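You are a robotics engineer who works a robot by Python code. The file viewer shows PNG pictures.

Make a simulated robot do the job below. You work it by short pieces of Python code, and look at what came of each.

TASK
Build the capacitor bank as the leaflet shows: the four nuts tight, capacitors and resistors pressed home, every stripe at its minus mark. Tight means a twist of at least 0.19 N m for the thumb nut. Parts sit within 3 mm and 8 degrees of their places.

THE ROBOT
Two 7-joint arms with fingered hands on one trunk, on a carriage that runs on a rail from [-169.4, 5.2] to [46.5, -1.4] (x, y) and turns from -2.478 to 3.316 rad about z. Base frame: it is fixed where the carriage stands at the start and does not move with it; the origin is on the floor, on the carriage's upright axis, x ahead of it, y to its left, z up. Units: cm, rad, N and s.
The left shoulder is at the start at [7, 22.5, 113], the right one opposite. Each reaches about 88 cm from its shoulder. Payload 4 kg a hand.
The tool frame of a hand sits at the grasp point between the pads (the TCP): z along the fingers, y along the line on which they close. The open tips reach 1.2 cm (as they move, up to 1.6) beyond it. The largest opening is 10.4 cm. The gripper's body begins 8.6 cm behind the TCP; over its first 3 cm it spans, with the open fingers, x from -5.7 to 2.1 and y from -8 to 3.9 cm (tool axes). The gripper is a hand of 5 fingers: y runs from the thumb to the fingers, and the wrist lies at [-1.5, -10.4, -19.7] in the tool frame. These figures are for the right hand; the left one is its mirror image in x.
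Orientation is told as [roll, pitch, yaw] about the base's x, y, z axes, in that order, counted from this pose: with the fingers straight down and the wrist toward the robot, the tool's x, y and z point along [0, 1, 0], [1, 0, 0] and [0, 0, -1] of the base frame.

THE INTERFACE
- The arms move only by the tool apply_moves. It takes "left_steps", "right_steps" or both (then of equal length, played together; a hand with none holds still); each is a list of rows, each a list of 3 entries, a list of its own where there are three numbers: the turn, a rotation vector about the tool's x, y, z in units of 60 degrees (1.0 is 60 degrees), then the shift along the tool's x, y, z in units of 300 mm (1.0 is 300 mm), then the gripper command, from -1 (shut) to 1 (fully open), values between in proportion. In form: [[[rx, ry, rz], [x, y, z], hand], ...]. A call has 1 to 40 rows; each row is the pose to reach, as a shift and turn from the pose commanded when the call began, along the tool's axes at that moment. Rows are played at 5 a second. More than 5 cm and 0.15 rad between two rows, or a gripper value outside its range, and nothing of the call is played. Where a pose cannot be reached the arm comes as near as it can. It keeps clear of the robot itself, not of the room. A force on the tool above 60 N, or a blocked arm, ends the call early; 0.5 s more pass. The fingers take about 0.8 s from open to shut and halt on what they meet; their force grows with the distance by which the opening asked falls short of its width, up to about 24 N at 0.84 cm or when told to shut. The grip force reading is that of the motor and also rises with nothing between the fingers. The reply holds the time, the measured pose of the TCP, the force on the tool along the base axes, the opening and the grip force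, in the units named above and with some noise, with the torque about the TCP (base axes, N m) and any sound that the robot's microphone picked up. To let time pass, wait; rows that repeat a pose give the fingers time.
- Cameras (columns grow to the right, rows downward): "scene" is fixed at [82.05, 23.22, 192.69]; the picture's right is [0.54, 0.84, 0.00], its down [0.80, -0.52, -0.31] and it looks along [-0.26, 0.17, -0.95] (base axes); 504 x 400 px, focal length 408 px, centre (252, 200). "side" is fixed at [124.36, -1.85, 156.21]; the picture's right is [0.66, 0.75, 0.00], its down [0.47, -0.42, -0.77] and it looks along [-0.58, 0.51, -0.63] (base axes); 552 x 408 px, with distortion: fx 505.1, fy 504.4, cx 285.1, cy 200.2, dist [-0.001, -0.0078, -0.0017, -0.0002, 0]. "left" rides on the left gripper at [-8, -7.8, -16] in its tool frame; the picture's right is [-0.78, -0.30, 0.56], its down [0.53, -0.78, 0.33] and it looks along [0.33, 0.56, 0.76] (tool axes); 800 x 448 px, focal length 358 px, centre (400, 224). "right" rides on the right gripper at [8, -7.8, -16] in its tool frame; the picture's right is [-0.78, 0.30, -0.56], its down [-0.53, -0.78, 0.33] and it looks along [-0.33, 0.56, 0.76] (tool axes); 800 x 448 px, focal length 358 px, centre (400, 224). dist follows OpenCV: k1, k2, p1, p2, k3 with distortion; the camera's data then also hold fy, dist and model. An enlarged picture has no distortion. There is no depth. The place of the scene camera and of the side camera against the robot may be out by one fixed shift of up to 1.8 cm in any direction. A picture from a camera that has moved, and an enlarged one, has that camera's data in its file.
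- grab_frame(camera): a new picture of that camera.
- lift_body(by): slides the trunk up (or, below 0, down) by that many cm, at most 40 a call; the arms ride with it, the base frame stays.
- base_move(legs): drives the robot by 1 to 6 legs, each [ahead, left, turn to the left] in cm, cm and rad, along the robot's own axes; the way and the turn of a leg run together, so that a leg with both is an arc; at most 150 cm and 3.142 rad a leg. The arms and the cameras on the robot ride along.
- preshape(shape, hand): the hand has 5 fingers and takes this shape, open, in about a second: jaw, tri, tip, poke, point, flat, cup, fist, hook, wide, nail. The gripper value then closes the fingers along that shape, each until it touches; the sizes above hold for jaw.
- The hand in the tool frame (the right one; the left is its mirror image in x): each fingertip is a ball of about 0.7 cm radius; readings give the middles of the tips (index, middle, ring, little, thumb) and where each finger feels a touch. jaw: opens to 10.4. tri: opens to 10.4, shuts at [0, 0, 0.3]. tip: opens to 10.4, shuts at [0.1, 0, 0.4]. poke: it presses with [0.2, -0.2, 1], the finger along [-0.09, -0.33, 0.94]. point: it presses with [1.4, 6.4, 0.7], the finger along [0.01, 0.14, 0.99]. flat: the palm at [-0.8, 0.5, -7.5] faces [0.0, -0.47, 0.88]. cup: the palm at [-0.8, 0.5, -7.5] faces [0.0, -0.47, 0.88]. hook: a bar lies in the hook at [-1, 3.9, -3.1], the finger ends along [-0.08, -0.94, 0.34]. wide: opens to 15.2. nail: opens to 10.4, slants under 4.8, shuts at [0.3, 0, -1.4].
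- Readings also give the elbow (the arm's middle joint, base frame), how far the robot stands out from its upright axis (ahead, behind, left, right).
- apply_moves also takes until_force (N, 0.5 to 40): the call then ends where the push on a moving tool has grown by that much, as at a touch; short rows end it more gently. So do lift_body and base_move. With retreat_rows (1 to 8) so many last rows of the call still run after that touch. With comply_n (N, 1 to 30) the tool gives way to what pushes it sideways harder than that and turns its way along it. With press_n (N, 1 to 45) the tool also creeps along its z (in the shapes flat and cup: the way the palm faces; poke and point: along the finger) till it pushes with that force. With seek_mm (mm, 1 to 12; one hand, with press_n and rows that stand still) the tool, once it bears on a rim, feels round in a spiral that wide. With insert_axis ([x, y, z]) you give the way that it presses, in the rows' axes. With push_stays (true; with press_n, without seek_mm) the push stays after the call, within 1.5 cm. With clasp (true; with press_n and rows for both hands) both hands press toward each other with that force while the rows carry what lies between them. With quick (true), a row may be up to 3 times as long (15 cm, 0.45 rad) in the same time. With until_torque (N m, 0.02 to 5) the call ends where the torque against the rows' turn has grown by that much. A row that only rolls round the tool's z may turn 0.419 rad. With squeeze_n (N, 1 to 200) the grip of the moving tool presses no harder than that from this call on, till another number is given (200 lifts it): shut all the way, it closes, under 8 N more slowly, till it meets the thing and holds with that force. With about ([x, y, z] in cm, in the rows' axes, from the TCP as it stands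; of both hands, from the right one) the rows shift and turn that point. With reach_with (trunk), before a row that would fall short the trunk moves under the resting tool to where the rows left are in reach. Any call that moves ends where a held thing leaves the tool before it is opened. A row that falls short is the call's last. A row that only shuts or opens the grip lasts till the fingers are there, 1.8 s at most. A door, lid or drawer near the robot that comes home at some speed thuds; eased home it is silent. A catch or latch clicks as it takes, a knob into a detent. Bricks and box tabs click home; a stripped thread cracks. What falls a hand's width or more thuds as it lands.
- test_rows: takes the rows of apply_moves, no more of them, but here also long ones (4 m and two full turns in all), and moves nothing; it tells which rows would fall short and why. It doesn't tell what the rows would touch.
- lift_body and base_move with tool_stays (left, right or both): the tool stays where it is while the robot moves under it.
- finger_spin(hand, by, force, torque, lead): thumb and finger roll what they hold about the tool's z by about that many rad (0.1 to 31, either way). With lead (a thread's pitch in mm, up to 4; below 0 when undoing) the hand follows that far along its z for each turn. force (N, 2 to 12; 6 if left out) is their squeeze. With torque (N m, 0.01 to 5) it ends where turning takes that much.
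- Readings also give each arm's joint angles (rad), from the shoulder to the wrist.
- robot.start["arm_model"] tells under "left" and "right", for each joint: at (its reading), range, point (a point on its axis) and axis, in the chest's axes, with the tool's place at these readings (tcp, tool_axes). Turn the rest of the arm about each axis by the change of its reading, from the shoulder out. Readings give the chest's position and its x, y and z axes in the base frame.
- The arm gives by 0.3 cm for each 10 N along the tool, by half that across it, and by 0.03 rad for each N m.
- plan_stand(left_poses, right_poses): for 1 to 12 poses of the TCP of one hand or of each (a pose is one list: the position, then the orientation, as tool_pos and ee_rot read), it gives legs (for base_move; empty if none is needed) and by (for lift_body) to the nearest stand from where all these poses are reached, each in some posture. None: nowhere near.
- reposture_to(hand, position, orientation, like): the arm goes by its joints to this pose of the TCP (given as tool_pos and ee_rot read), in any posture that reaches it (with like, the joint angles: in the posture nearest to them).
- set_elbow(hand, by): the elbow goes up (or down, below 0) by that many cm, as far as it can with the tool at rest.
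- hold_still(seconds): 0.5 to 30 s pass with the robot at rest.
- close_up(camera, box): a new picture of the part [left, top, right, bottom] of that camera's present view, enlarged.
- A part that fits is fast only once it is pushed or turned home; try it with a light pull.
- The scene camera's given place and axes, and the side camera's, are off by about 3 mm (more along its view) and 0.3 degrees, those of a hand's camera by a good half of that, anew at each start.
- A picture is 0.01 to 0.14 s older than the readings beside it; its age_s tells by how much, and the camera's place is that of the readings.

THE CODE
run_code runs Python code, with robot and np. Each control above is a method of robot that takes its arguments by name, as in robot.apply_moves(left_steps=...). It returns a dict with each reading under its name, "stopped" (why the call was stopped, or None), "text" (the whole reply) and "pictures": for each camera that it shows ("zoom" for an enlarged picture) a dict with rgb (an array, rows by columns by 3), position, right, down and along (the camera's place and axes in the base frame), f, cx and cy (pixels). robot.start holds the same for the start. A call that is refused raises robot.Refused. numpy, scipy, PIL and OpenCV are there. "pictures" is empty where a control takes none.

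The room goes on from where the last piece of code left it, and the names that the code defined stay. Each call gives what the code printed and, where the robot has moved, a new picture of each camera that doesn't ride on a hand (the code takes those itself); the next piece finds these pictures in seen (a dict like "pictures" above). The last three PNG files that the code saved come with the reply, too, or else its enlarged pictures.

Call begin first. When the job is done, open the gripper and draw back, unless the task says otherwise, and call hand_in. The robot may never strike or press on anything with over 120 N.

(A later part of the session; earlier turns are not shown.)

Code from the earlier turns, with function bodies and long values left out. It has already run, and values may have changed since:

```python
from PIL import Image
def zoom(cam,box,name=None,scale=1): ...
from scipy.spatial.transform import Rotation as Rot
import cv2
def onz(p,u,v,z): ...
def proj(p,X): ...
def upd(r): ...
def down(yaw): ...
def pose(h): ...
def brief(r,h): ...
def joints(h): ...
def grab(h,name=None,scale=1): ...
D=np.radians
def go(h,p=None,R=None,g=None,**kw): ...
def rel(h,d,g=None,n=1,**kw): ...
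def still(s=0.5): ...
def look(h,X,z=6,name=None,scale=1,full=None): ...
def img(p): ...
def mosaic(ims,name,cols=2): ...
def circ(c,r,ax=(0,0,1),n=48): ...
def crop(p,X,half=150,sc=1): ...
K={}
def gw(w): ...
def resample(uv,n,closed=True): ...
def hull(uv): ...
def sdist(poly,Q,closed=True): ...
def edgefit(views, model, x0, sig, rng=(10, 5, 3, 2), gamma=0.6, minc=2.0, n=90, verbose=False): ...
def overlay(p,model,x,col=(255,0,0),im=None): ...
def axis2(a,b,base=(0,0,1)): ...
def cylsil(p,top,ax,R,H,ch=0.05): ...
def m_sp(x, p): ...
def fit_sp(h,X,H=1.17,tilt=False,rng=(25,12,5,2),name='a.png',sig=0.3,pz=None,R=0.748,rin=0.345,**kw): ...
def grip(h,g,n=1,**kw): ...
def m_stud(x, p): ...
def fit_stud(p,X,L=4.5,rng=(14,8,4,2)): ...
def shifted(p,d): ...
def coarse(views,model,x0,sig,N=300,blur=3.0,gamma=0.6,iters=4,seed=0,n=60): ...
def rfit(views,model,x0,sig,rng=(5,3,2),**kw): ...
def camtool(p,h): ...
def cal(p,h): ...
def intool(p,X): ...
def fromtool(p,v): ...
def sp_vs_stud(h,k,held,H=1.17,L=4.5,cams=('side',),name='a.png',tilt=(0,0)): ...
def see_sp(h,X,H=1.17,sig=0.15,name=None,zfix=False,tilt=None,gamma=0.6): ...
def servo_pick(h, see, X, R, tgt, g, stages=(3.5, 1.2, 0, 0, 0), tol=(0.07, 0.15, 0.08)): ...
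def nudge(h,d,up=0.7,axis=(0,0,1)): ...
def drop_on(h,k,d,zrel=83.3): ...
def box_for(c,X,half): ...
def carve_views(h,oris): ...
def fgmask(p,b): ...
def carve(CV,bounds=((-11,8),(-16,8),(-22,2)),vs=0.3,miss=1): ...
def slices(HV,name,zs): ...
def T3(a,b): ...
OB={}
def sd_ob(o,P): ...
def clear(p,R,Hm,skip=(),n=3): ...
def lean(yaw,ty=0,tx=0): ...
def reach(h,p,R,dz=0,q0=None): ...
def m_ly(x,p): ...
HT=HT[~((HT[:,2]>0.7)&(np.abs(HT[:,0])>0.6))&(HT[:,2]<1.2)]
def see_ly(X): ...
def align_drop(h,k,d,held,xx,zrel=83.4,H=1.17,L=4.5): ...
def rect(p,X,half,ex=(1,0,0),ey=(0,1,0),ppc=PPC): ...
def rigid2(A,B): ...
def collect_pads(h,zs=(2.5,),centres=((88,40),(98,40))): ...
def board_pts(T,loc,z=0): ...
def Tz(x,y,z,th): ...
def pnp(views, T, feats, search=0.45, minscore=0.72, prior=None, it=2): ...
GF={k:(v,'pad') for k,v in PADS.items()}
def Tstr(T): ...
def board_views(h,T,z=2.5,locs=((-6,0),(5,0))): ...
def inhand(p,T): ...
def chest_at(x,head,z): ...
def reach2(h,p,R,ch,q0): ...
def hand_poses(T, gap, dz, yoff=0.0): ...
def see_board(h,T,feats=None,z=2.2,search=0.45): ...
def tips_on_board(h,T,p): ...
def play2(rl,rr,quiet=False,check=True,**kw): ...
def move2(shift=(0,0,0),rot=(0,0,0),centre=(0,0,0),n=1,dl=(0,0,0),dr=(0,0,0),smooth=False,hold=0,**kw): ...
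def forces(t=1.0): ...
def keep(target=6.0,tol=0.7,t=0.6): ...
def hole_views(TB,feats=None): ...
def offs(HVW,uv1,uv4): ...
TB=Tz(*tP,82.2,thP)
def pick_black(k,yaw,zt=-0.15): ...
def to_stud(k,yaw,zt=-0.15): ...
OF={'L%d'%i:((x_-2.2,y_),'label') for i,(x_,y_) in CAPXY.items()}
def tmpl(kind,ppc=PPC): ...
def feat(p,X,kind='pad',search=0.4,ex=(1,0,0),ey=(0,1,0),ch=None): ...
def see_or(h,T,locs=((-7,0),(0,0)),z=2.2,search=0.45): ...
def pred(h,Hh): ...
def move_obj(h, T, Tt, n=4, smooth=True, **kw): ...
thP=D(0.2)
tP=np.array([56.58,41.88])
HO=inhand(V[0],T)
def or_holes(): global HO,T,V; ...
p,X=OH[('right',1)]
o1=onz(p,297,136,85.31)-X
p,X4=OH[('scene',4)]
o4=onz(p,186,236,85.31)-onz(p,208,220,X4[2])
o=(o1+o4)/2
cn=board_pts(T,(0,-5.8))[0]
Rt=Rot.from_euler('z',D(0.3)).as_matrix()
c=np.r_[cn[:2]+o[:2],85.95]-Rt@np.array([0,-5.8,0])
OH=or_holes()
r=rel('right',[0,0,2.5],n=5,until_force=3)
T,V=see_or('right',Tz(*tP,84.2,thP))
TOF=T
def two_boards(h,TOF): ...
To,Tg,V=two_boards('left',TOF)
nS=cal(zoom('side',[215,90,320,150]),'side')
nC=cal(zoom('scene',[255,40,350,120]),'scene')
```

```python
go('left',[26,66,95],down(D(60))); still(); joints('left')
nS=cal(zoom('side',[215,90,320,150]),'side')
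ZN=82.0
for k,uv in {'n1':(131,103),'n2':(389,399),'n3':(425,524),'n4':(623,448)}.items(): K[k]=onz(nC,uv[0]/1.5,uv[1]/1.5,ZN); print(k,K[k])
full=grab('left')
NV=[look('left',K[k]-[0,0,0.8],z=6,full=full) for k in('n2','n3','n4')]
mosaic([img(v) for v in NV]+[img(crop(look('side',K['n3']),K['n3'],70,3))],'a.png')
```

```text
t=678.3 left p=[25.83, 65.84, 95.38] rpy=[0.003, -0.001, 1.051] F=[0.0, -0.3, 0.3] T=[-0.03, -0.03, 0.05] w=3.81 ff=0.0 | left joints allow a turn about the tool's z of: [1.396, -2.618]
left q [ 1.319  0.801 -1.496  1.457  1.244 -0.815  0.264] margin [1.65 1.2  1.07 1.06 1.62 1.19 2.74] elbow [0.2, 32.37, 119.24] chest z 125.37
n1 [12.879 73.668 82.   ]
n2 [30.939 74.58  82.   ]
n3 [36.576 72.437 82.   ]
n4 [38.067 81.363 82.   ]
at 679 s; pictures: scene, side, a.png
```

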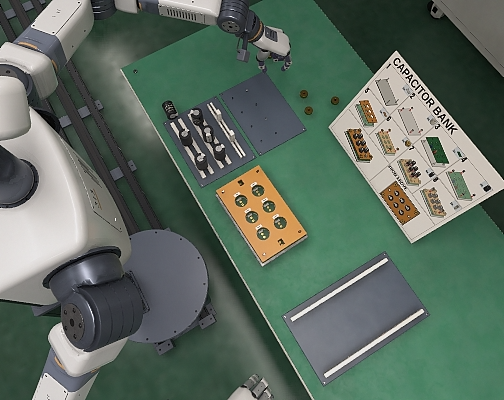

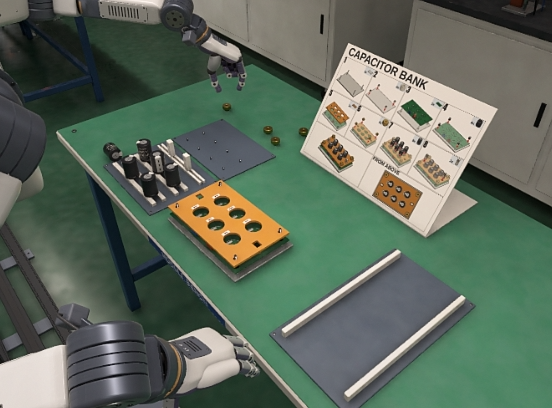

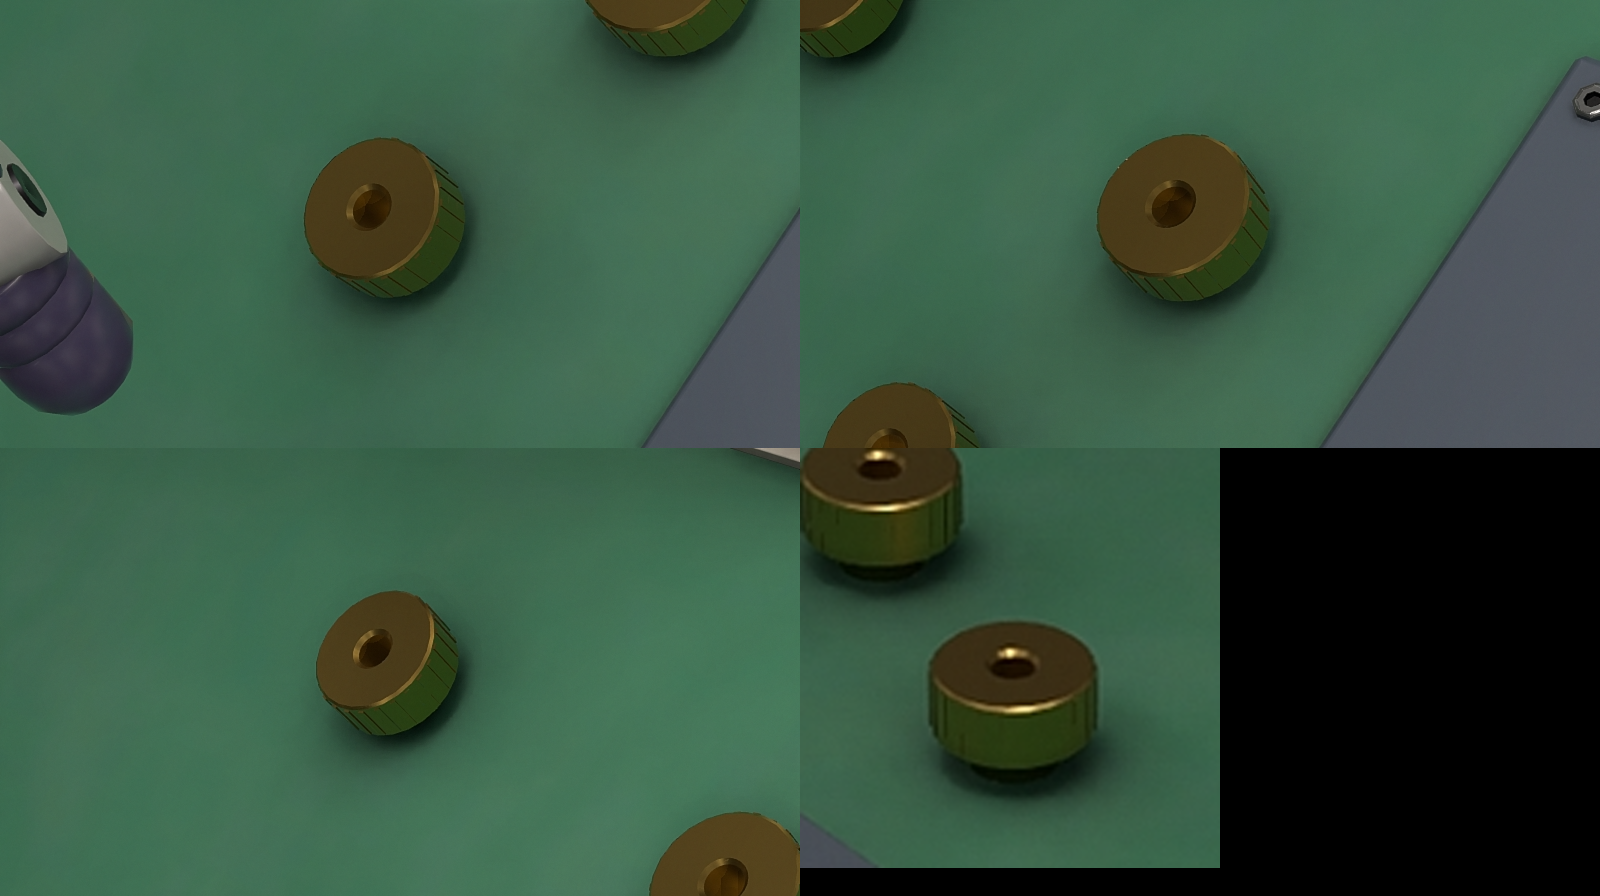

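```python
def m_nut(x,p):
    ax=axis2(x[3],x[4]); return [cylsil(p,x[:3],ax,x[5],x[6],0.08),proj(p,circ(x[:3]-ax*0.08,x[7],ax)),proj(p,circ(x[:3],x[5]-0.08,ax))]
ims=[]
for k,v in zip(('n2','n3','n4'),NV):
    vs=[crop(look(c,K[k]),K[k],66,3) for c in('side','scene')]
    xx,q=rfit(vs,m_nut,np.r_[K[k],0,0,1.2,1.2,0.31],[0.2,0.2,0.2,1e-4,1e-4,0.05,0.1,0.02],N=200); print(k,'fixed',xx,q); K[k]=xx[:3]
    x2,q=rfit([v],m_nut,xx,[0.2,0.2,1e-4,1e-4,1e-4,0.03,0.1,0.02],N=150); print(k,'hand',x2,q)
    ims+=[overlay(p,m_nut,xx) for p in vs]+[overlay(v,m_nut,x2)[:,200:600]]
mosaic(ims,'a.png',3)
```

```text
n2 fixed [30.863 74.655 81.843  0.     0.     1.267  1.102  0.309] [0.47 0.41]
n2 hand [30.923 74.813 81.843  0.     0.     1.295  1.011  0.346] [0.54 0.54]
n3 fixed [36.521 72.521 81.838  0.     0.     1.267  1.106  0.319] [0.46 0.48]
n3 hand [36.558 72.704 81.838  0.     0.     1.27   1.054  0.347] [0.64 0.4 ]
n4 fixed [38.045 81.482 81.838  0.    -0.     1.264  1.105  0.327] [0.49 0.51]
n4 hand [38.096 81.686 81.838  0.     0.     1.273  1.091  0.331] [0.84 0.18]
at 679 s; pictures: a.png
```

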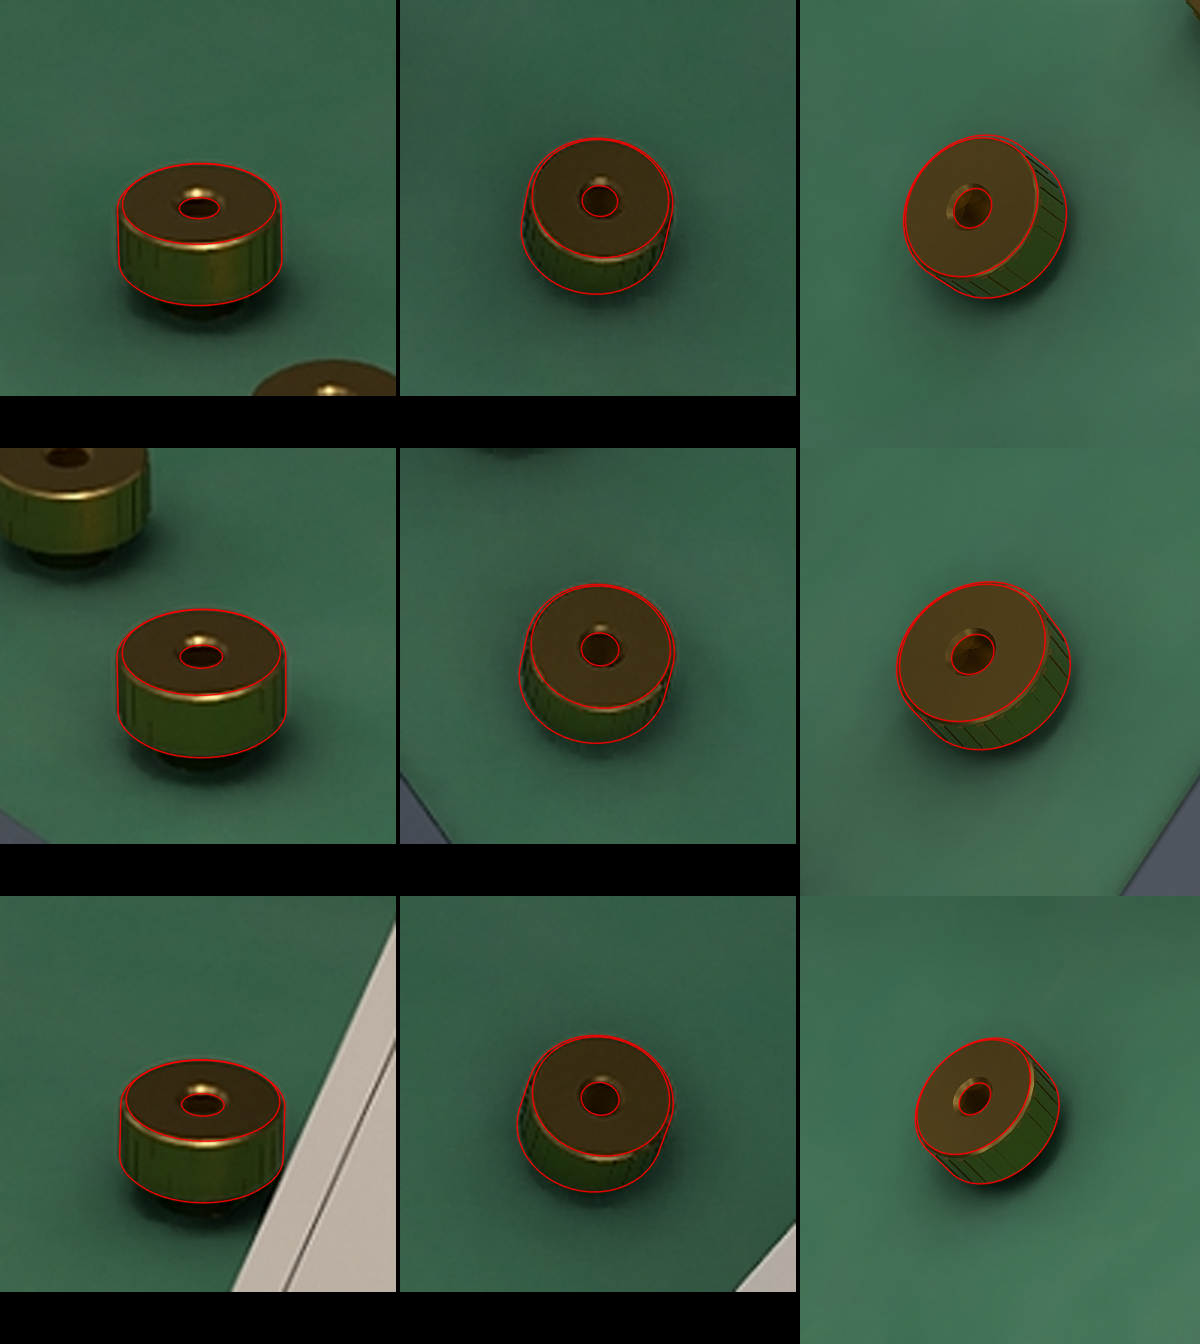

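```python
NR,NH,NHT=1.26,1.08,1.85
K['n1']=np.r_[onz(nC,131/1.5,103/1.5,81.84)]
for k in('n1','n2','n3','n4'): K[k]=K[k]+[0.03,0.08,0.09]; OB[k]=('cyl',K[k][:2],1.27,82.0)
OB['orange']=('box',(44.5,34.6),(68.6,49.1),84.25); OB['pegs']=('box',(16,51.2),(40.8,69.5),81.0)
def see_nut(X,h='left',name='c.png'):
    pz=look(h,X,z=5)
    xx,q=rfit([pz],m_nut,np.r_[X,0,0,NR,NH,0.335],[0.15,0.15,0.08,1e-4,1e-4,1e-4,1e-4,1e-4],N=100)
    Image.fromarray(overlay(pz,m_nut,xx)).save(name); return xx,q,pz
def pick_nut(k,yaw,zt=-0.15):
    R=down(D(yaw)); print(clear(K[k]+[0,0,zt],R,HT,('table',k)))
    go('left',[*K[k][:2],91],R,gw(3.9),quiet=True)
    xx,pz=servo_pick('left',see_nut,K[k],R,[-0.03,-0.08,zt],gw(3.9))
    r=grip('left',-1,squeeze_n=6)
    rel('left',[0,0,2.4],n=3,quiet=True); rel('left',[0,0,8],quiet=True); OB.pop(k,None)
def nut_vs_stud(h,k,held,tilt=(0,0),name='b.png'):
    S_=K['s%dt'%k]; p0,Rr=pose(h); Xs=p0+Rr@held; L=1.1
    V=[look(h,(S_+Xs)/2,z=4),crop(look('side',(S_+Xs)/2),(S_+Xs)/2,100,2)]; V2=[];sh=[]
    Xs=fromtool(V[0],held)
    for p in V:
        xs,q=rfit([p],m_stud,np.r_[S_,0.205,0.294,0.22,L],[0.15,0.15,1e-4,1e-4,1e-4,1e-4,1e-4],N=60); sh.append(S_-xs[:3]); V2.append(shifted(p,sh[-1])); print('stud',xs[:3],q)
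    xx,q=rfit(V2,m_nut,np.r_[Xs+sh[0],*tilt,NR,NH,0.335],[0.12,0.12,0.12,0.06,0.06,1e-4,1e-4,1e-4],N=160)
    bot=xx[:3]-axis2(*xx[3:5])*NHT; held=intool(V[0],xx[:3]-sh[0])
    print('nut',xx[:5],q,'bottom-stud',bot-S_,'held',held)
    mosaic([overlay(p,m_nut,xx,im=overlay(p,m_stud,np.r_[S_,0.205,0.294,0.22,L],(255,255,0))) for p in V2],name,2)
    return bot-S_,held,xx
def nut_to(k,yaw):
    go('left',[*K['s%dt'%k][:2],91.5],down(D(yaw)),quiet=True); rel('left',[0,0,-2.2]); still(); joints('left')
    return nut_vs_stud('left',k,np.array([-0.05,-0.1,-0.1]))
pick_nut('n2',70); d,held,xx=nut_to(3,25)
```

```text
[(2.25, 'pegs', [-0.2, -3.7, -0.7]), (4.03, 'n3', [-1.1, -1.9, -0.7]), (5.12, 'n4', [-0.8, 4.1, -2.2])]
 stage 0 X [30.796 74.755 81.924 -0.    -0.   ] [0.65 0.34] err [ 0.112 -0.093  3.445]
 stage 1 X [30.838 74.636 81.794 -0.     0.   ] [0.74 0.27] err [-0.011  0.098  1.264]
 stage 2 X [30.848 74.705 81.873  0.    -0.   ] [0.77 0.27] err [0.042 0.022 0.055]
t=686.8 left p=[30.79, 74.81, 81.76] rpy=[0.005, 0.001, 1.226] F=[-0.3, 0.1, -0.1] T=[0.01, 0.03, 0.0] w=1.86 ff=5.9 | left_touch: [[0.05, 0.97, 0.37], -, -, -, [0.08, -1.41, 0.34]] / left joints allow a turn about the tool's z of: [0.0, -1.047]
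t=692.9 left p=[67.13, 47.54, 89.59] rpy=[-0.005, 0.001, 0.434] F=[0.2, -0.1, -0.2] T=[0.02, 0.0, 0.02] w=1.87 ff=3.0 | left_touch: [[0.0, 0.99, 0.47], -, -, -, [0.17, -1.42, 0.26]] / left joints allow a turn about the tool's z of: [1.222, -1.222]
left q [ 1.232 -0.007 -1.639  1.354  1.004 -0.831  0.422] margin [1.74 0.39 0.93 1.16 1.86 1.18 2.58] elbow [25.64, 38.78, 114.02] chest z 125.45
stud [67.063 47.587 85.315] [0.62 0.4 ]
stud [67.043 47.688 85.315] [0.52 0.3 ]
nut [66.97  47.54  89.531 -0.006  0.035] [0.72 0.3 ] bottom-stud [-0.092 -0.217  2.367] held [ 0.111 -0.193  0.033]
at 693 s; pictures: scene, side, c.png, b.png
```

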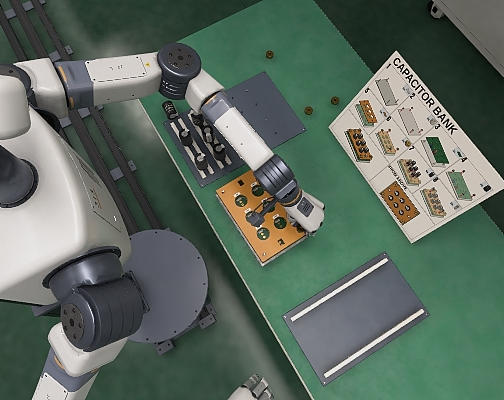

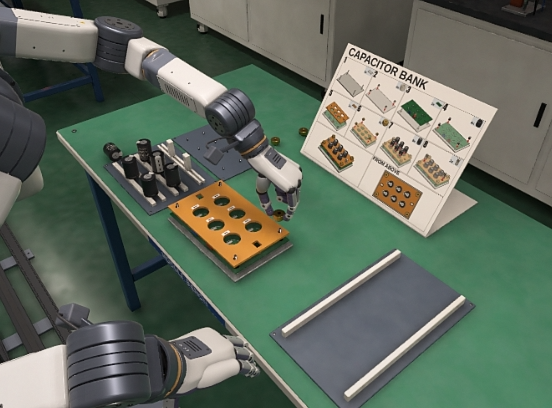

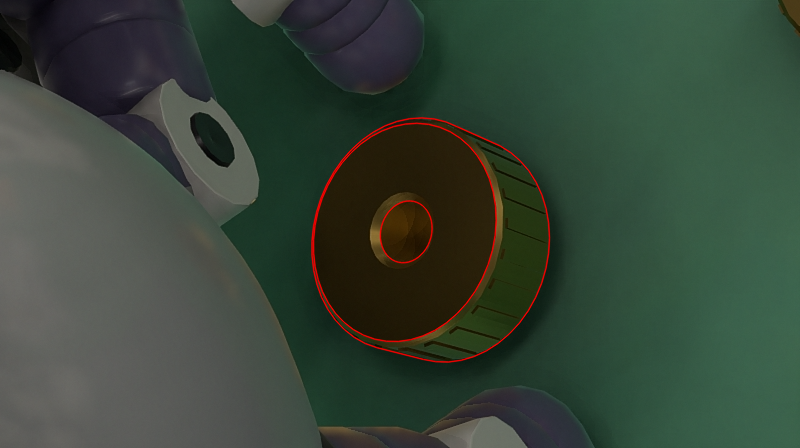

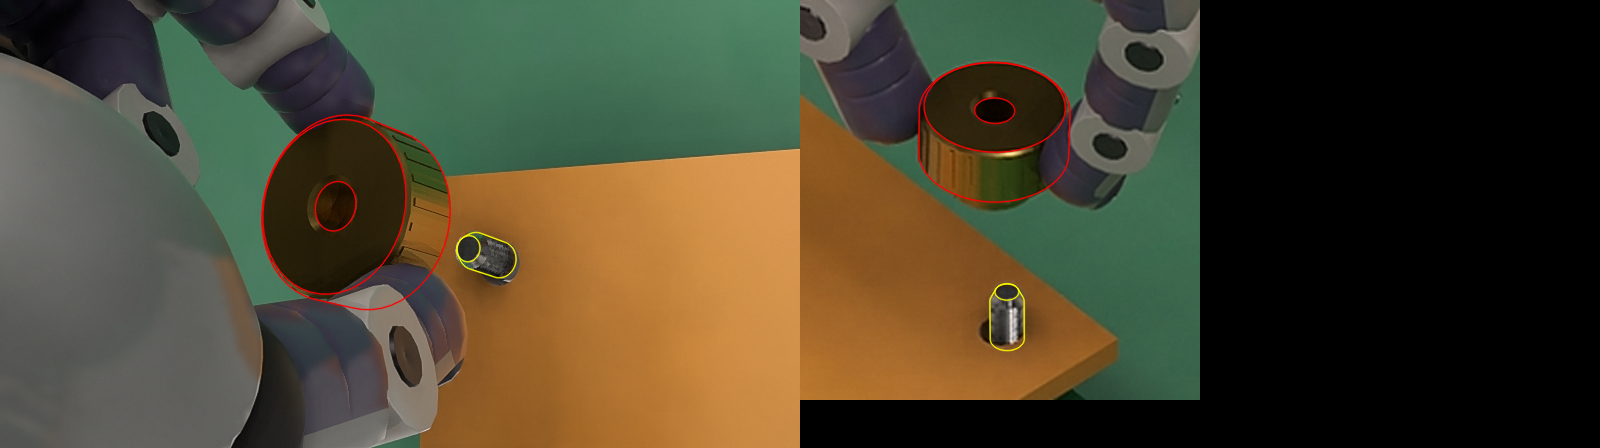

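```python
def nut_align(k,d,held,xx):
    for i in range(5):
        if np.hypot(d[0],d[1])<0.075: break
        nudge('left',[-d[0]*0.8,-d[1]*0.8,2.35-d[2]])
        d,held,xx=nut_vs_stud('left',k,held,tilt=xx[3:5])
    return d,held,xx
def nut_state(k,held,name='a.png',tilt=(0,0)):
    pz=look('left',fromtool(cal(grab('left'),'left'),held),z=4); X=fromtool(pz,held)
    pS=crop(look('side',X-[0,0,0.7]),X-[0,0,0.7],100,2)
    xs,q=rfit([pS],m_nut,np.r_[K['s%dt'%k][:2],X[2],0,0,NR,NH,0.335],[1e-4,1e-4,0.2,1e-4,1e-4,1e-4,1e-4,1e-4],N=60)
    xh,q2=rfit([pz],m_nut,np.r_[X,*tilt,NR,NH,0.335],[0.12,0.12,0.08,0.04,0.04,1e-4,1e-4,1e-4],N=120)
    print('side: top z %.3f'%xs[2],q,'hand',intool(pz,xh[:3]),xh[3:5],q2)
    mosaic([overlay(pz,m_nut,xh),overlay(pS,m_nut,xs)],name); return xs[2],intool(pz,xh[:3])
d,held,xx=nut_align(3,d,held,xx)
rel('left',[-d[0]*0.5,-d[1]*0.5,-(d[2]-0.3)],n=2,quiet=True)
r=rel('left',[0,0,-1.0],n=10,until_force=2.5); r=still(1); print(r['left_mean force'])
nut_state(3,held)
```

```text
stud [67.068 47.657 85.315] [0.64 0.43]
stud [67.043 47.687 85.315] [0.61 0.39]
nut [67.023 47.674 89.5   -0.012  0.043] [0.69 0.31] bottom-stud [-0.029 -0.098  2.337] held [ 0.016 -0.239 -0.018]
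stud [67.053 47.609 85.315] [0.66 0.42]
stud [67.043 47.689 85.315] [0.56 0.38]
nut [67.073 47.847 89.398 -0.007  0.038] [0.7  0.29] bottom-stud [0.013 0.085 2.234] held [ 0.1   -0.2    0.029]
stud [67.039 47.631 85.315] [0.61 0.47]
stud [67.043 47.689 85.315] [0.57 0.35]
nut [67.022 47.782 89.521 -0.008  0.037] [0.71 0.37] bottom-stud [-0.036  0.022  2.357] held [ 0.127 -0.173  0.085]
t=701.4 left p=[67.14, 47.7, 86.39] rpy=[-0.005, -0.001, 0.434] F=[0.6, -1.0, -0.8] T=[0.03, -0.02, 0.0] w=1.90 ff=2.9 | left_touch: [[-0.03, 1.0, 0.32], -, -, -, [0.01, -1.42, 0.31]] / left joints allow a turn about the tool's z of: [1.047, -1.222]
[0.31, -0.82, -1.11]
side: top z 86.424 [0.51 0.5 ] hand [ 0.004 -0.225  0.046] [ 0.001 -0.013] [0.7  0.33]
at 702 s; pictures: scene, side, b.png, a.png
```

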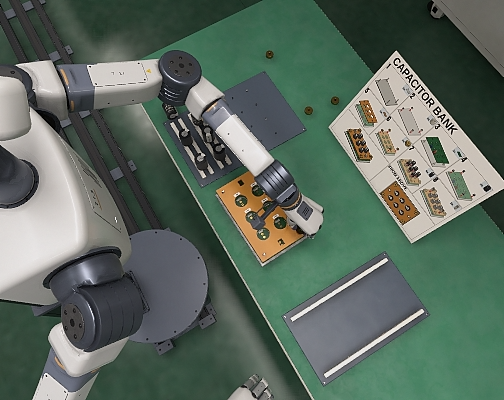

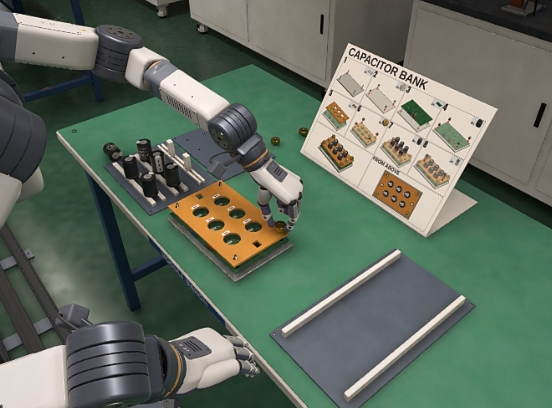

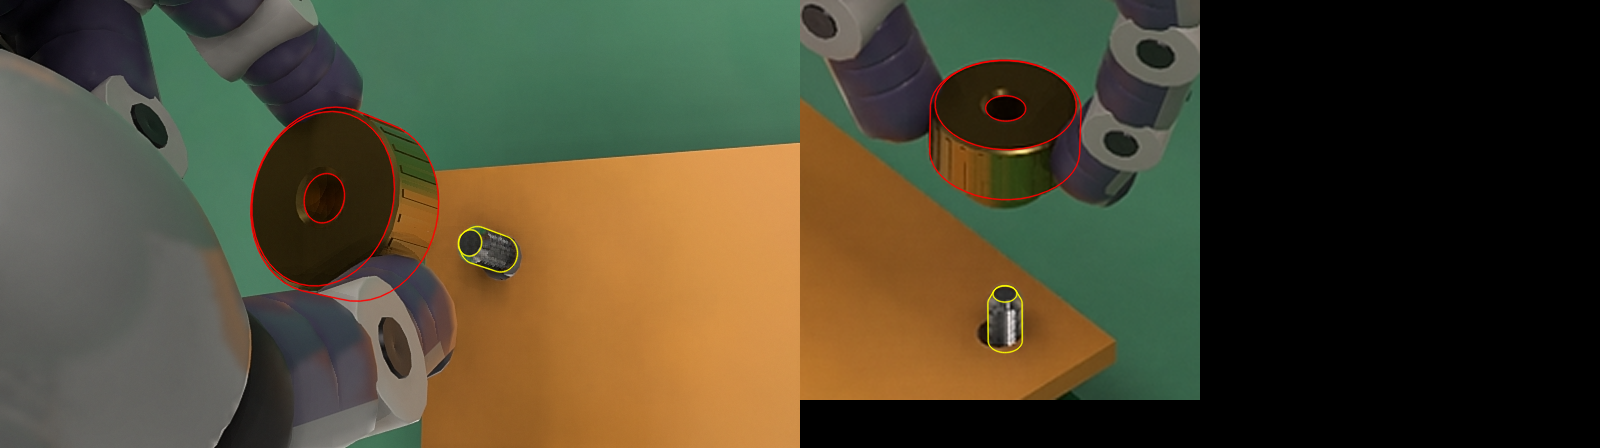

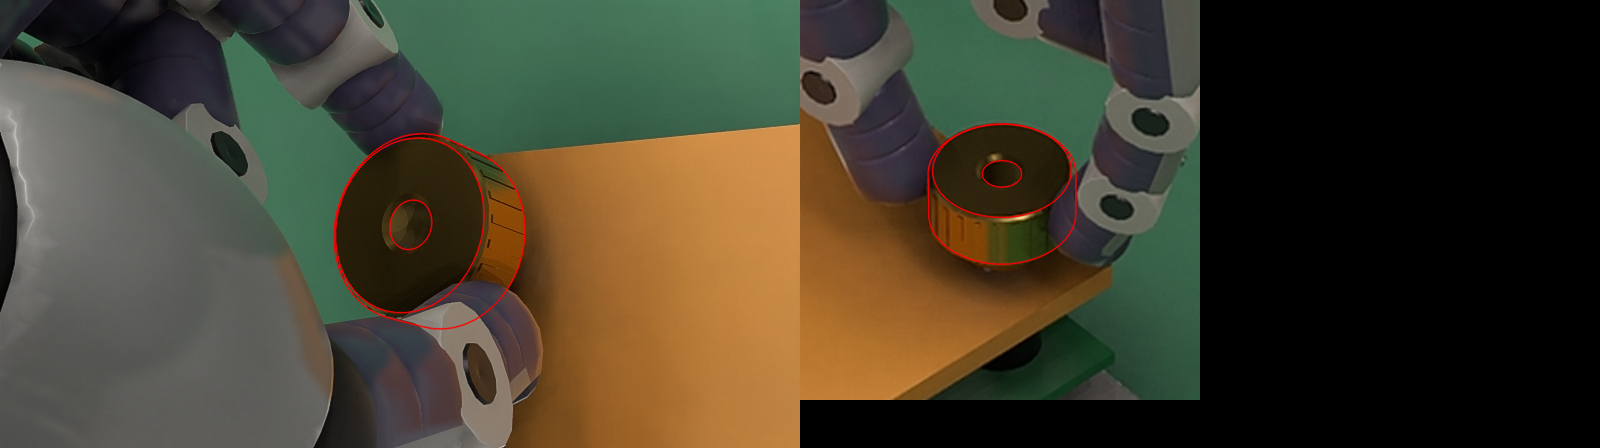

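```python
r=rel('left',[0,0,-0.5],n=8,until_force=2.0); r=still(1); print(r['left_mean force'])
nut_state(3,held)
```

```text
t=703.9 left p=[67.1, 47.73, 86.35] rpy=[-0.003, -0.003, 0.434] F=[2.6, -1.6, 0.5] T=[0.04, -0.03, -0.02] w=1.90 ff=3.2 STOP:stopped in row 5 (left hand): the force on the tool changed by as much as was asked; the commanded pose now lies on the row's line, as far along as the tool got | left_touch: [[0.0, 1.15, 0.44], -, -, -, [-0.01, -1.41, 0.38]] / left joints allow a turn about the tool's z of: [1.047, -1.222] / stopped in row 5 (left hand): the force on the tool changed by as much as was asked; the commanded pose now lies on the row's line, as far along as the tool got
[0.97, -1.08, 0.52]
side: top z 86.425 [0.5 0.5] hand [ 0.057 -0.203  0.001] [ 0.001 -0.014] [0.7  0.32]
at 705 s; pictures: scene, side, a.png
```

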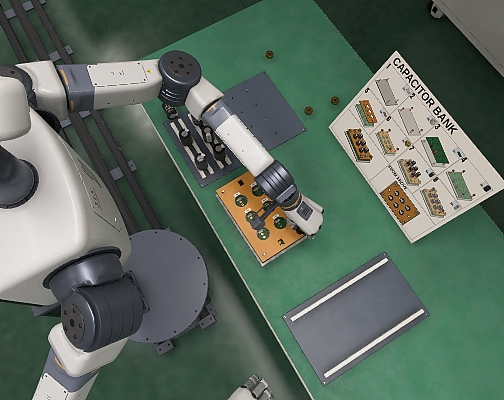

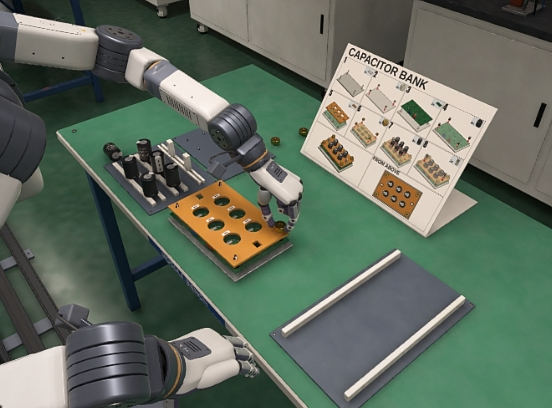

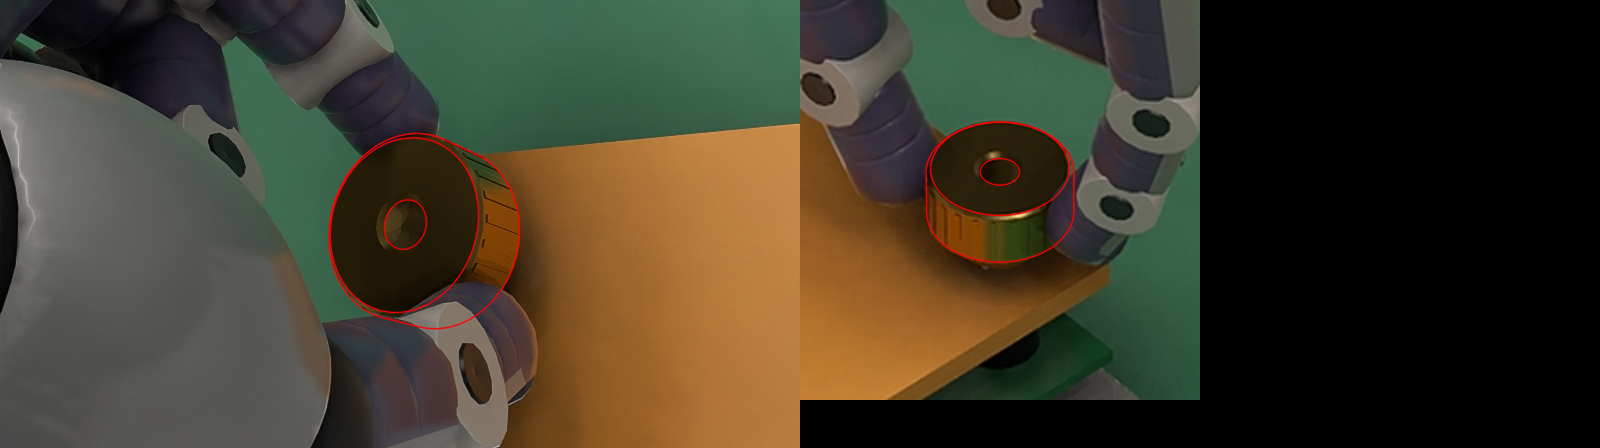

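```python
r=upd(robot.finger_spin(hand='left',by=6.3,lead=1.0,torque=0.1,force=5)); brief(r,'left'); print(r['text'])
nut_state(3,np.array([0.05,-0.2,0.0]))
```

```text
t=729.3 left p=[67.08, 47.62, 86.33] rpy=[-0.003, 0.0, 0.436] F=[0.6, 0.5, 0.4] T=[-0.02, -0.04, -0.01] w=2.93 ff=0.1 | fingers rolled: 6.301 / strokes: 12
time: 729.3
left_tool_pos: [67.08, 47.62, 86.33]
left_ee_rot: [-0.003, 0.0, 0.436]
left_contact_force: [0.6, 0.5, 0.4]
left_torque: [-0.02, -0.04, -0.01]
left_gripper_width: 2.93
left_finger_force: 0.1
left_shape: tip
left_fingertips: [[-0.05, 2.07, 0.37], [0.82, -0.3, -4.67], [2.47, -0.64, -5.55], [3.66, -0.63, -6.16], [0.04, -2.42, 0.32]]
left_joint angles: [1.189, -0.023, -1.667, 1.288, 0.986, -0.773, 0.398]
left_elbow: [26.62, 37.94, 112.55]
right_tool_pos: [91.84, 12.8, 95.14]
right_ee_rot: [-0.004, 0.0, 1.735]
right_contact_force: [-0.1, -0.9, 0.3]
right_torque: [0.0, 0.01, -0.01]
right_gripper_width: 9.6
right_finger_force: 0.0
right_shape: jaw
right_fingertips: [[0.56, 5.58, 0.3], [-1.1, 5.58, 0.39], [-2.73, 5.74, 0.07], [-4.28, 5.52, -1.82], [-0.03, -5.62, 0.25]]
right_joint angles: [-0.867, 0.25, 1.274, 2.318, 1.44, -1.48, -0.735]
right_elbow: [75.67, -20.6, 104.02]
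trunk travel left (down, up): [-74.9, 19.1]
robot x, y, heading: [44.25, -1.69, 1.522]
stands out: [56.9, 25.1, 235.7, 56.3]
chest position: [43.98, -1.3, 125.35]
chest axes: [[0.052, 0.9986, 0.0], [-0.9986, 0.052, 0.0], [0.0, 0.0, 1.0]]
fingers rolled: 6.301
strokes: 12
side: top z 86.282 [0.57 0.46] hand [-0.086 -0.197 -0.018] [ 0.005 -0.013] [0.77 0.25]
at 729 s; pictures: scene, side, a.png
```

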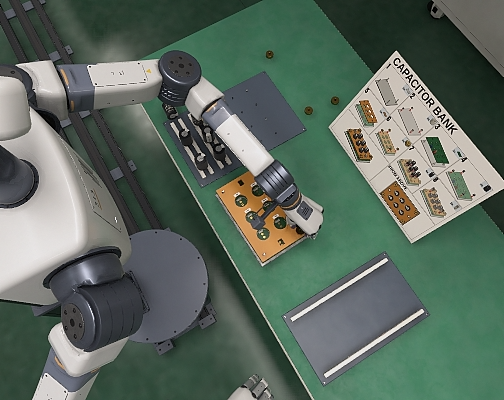

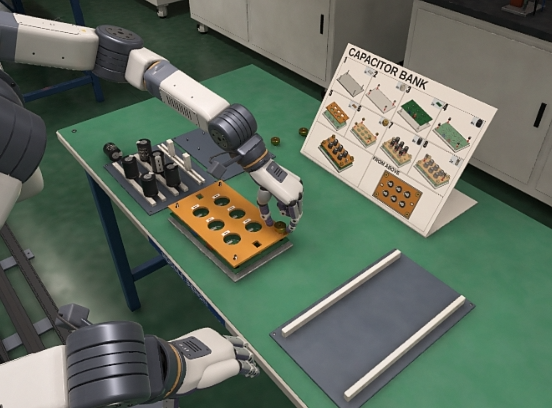

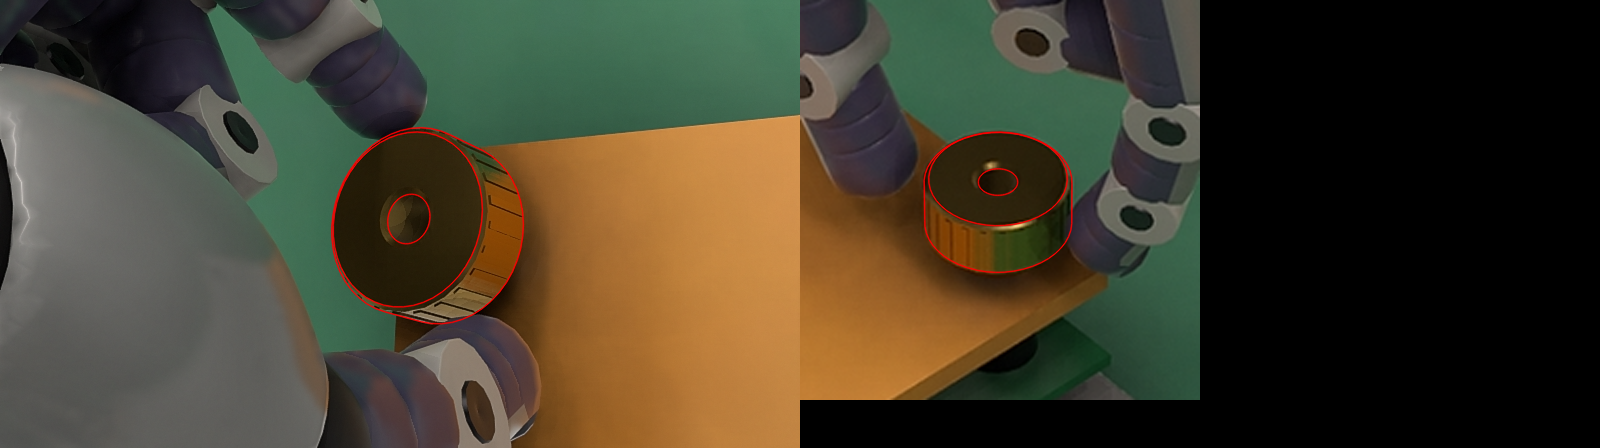

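```python
r=upd(robot.finger_spin(hand='left',by=15.5,lead=1.3,torque=0.1,force=6)); brief(r,'left')
nut_state(3,np.array([-0.05,-0.2,0.0]))
```

```text
t=786.7 left p=[67.19, 47.82, 86.22] rpy=[-0.003, 0.0, 0.436] F=[0.1, 0.2, -0.2] T=[0.01, 0.01, 0.02] w=2.81 ff=0.0 | fingers rolled: 15.464 / strokes: 28
side: top z 86.056 [0.62 0.46] hand [-0.1   -0.224  0.076] [ 0.001 -0.007] [0.73 0.18]
at 787 s; pictures: scene, side, a.png
```

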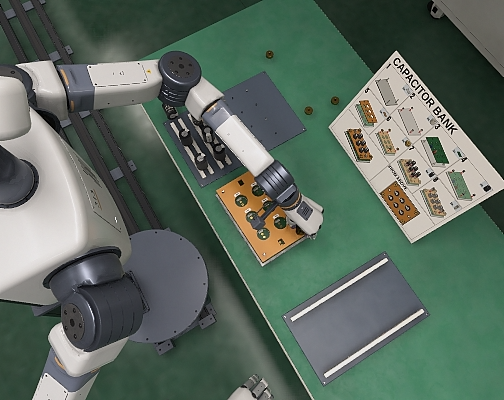

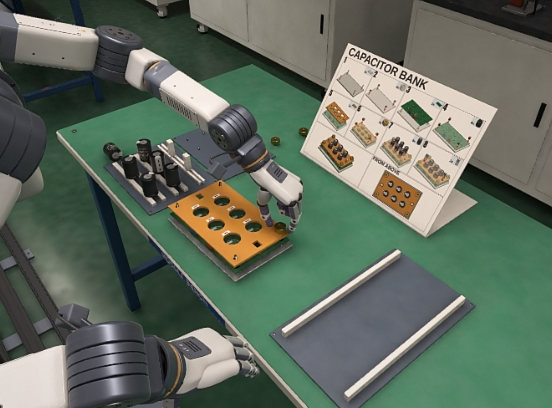

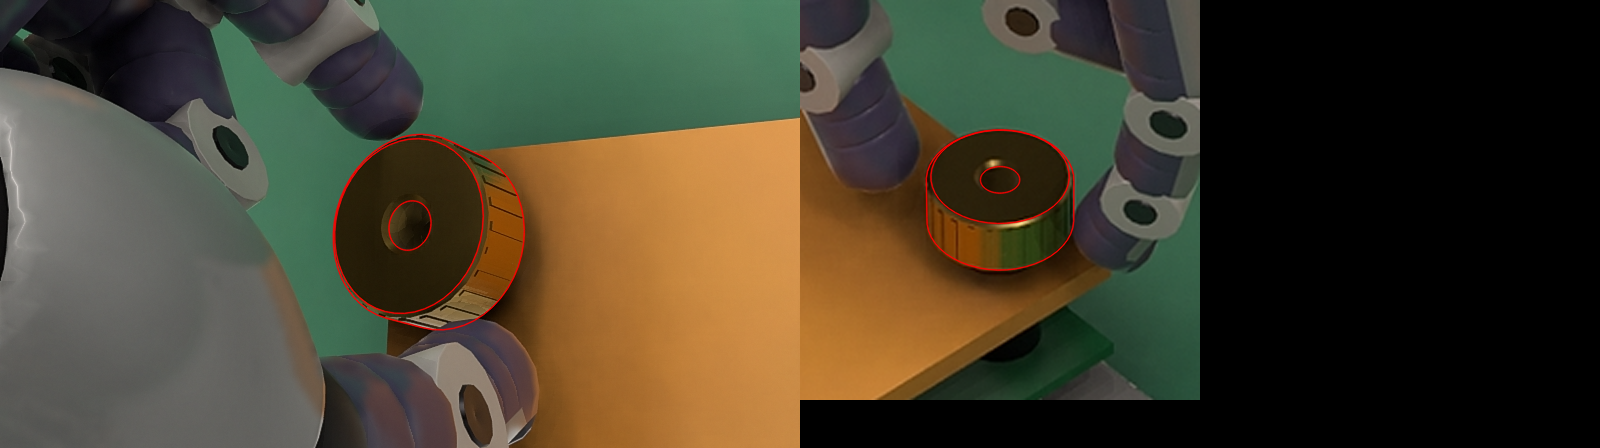

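```python
r=upd(robot.finger_spin(hand='left',by=12,lead=1.0,torque=0.1,force=6)); brief(r,'left')
nut_state(3,np.array([-0.05,-0.2,0.05]))
```

```text
t=828.5 left p=[67.17, 47.64, 87.07] rpy=[-0.004, -0.012, 0.784] F=[-0.2, 1.6, 0.7] T=[0.02, -0.02, 0.02] w=0.00 ff=9.4 STOP:the grip shut on nothing | left_touch: [[0.28, 1.08, 1.22], -, -, -, [0.43, -1.26, 1.25]] / fingers rolled: 6.266 / strokes: 10 / stopped: the grip shut on nothing
side: top z 86.910 [0.17 0.73] hand [ 0.17  -0.042 -0.027] [-0.009 -0.029] [0.21 0.63]
at 829 s; pictures: scene, side, a.png
```

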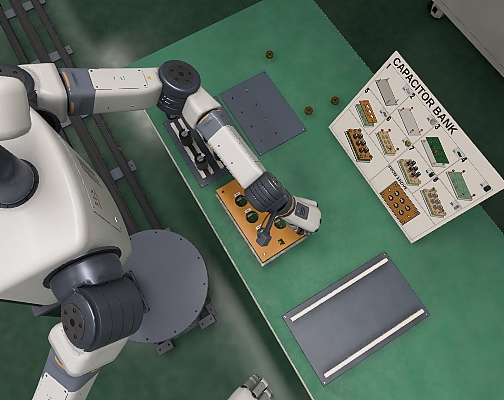

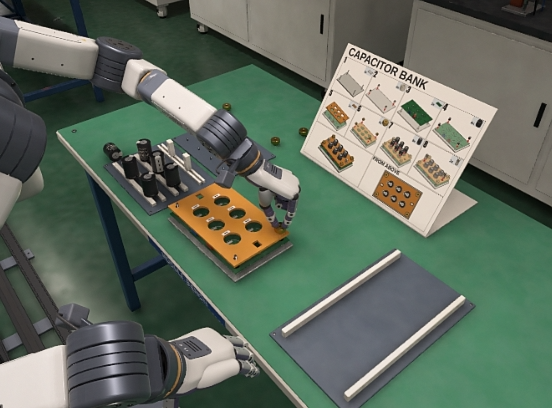

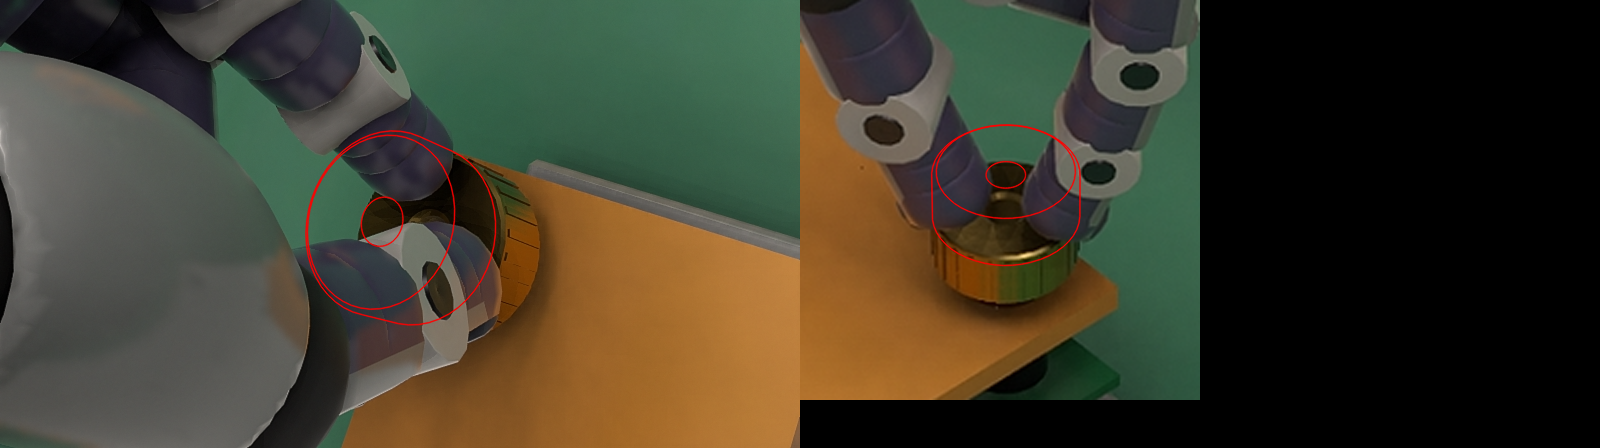

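```python
rel('left',[0,0,0.3],quiet=True); grip('left',gw(3.9),squeeze_n=6); rel('left',[0,0,1.5],quiet=True)
NT={3:np.r_[K['s3t'][:2],86.0]}
xx,pz=servo_pick('left',see_nut,NT[3],down(D(45)),[-0.03,-0.1,-0.35],gw(3.9),stages=(2.0,0.8,0,0,0))
nut_state(3,np.array([-0.03,-0.1,-0.35])); joints('left')
```

```text
t=830.4 left p=[67.12, 47.63, 87.36] rpy=[-0.003, -0.01, 0.784] F=[0.5, -0.2, 0.7] T=[-0.01, 0.01, 0.0] w=3.79 ff=0.0 | left joints allow a turn about the tool's z of: [1.396, -0.873]
 stage 0 X [67.181 47.59  86.075 -0.    -0.   ] [0.71 0.36] err [ 0.008 -0.103  1.91 ]
 stage 1 X [67.178 47.573 86.146 -0.    -0.   ] [0.68 0.5 ] err [-0.075  0.086  0.828]
 stage 2 X [67.192 47.536 86.039  0.    -0.   ] [0.76 0.32] err [-0.012 -0.095 -0.102]
 stage 3 X [67.138 47.53  86.021  0.    -0.   ] [0.73 0.28] err [ 0.01  -0.002  0.011]
side: top z 86.055 [0.6  0.52] hand [-0.02  -0.102 -0.338] [ 0.002 -0.007] [0.7  0.24]
left q [ 1.096 -0.052 -1.602  1.342  0.628 -0.995  0.857] margin [1.87 0.35 0.96 1.17 2.23 1.01 2.14] elbow [27.22, 36.3, 109.74] chest z 125.39
at 835 s; pictures: scene, side, c.png, a.png
```

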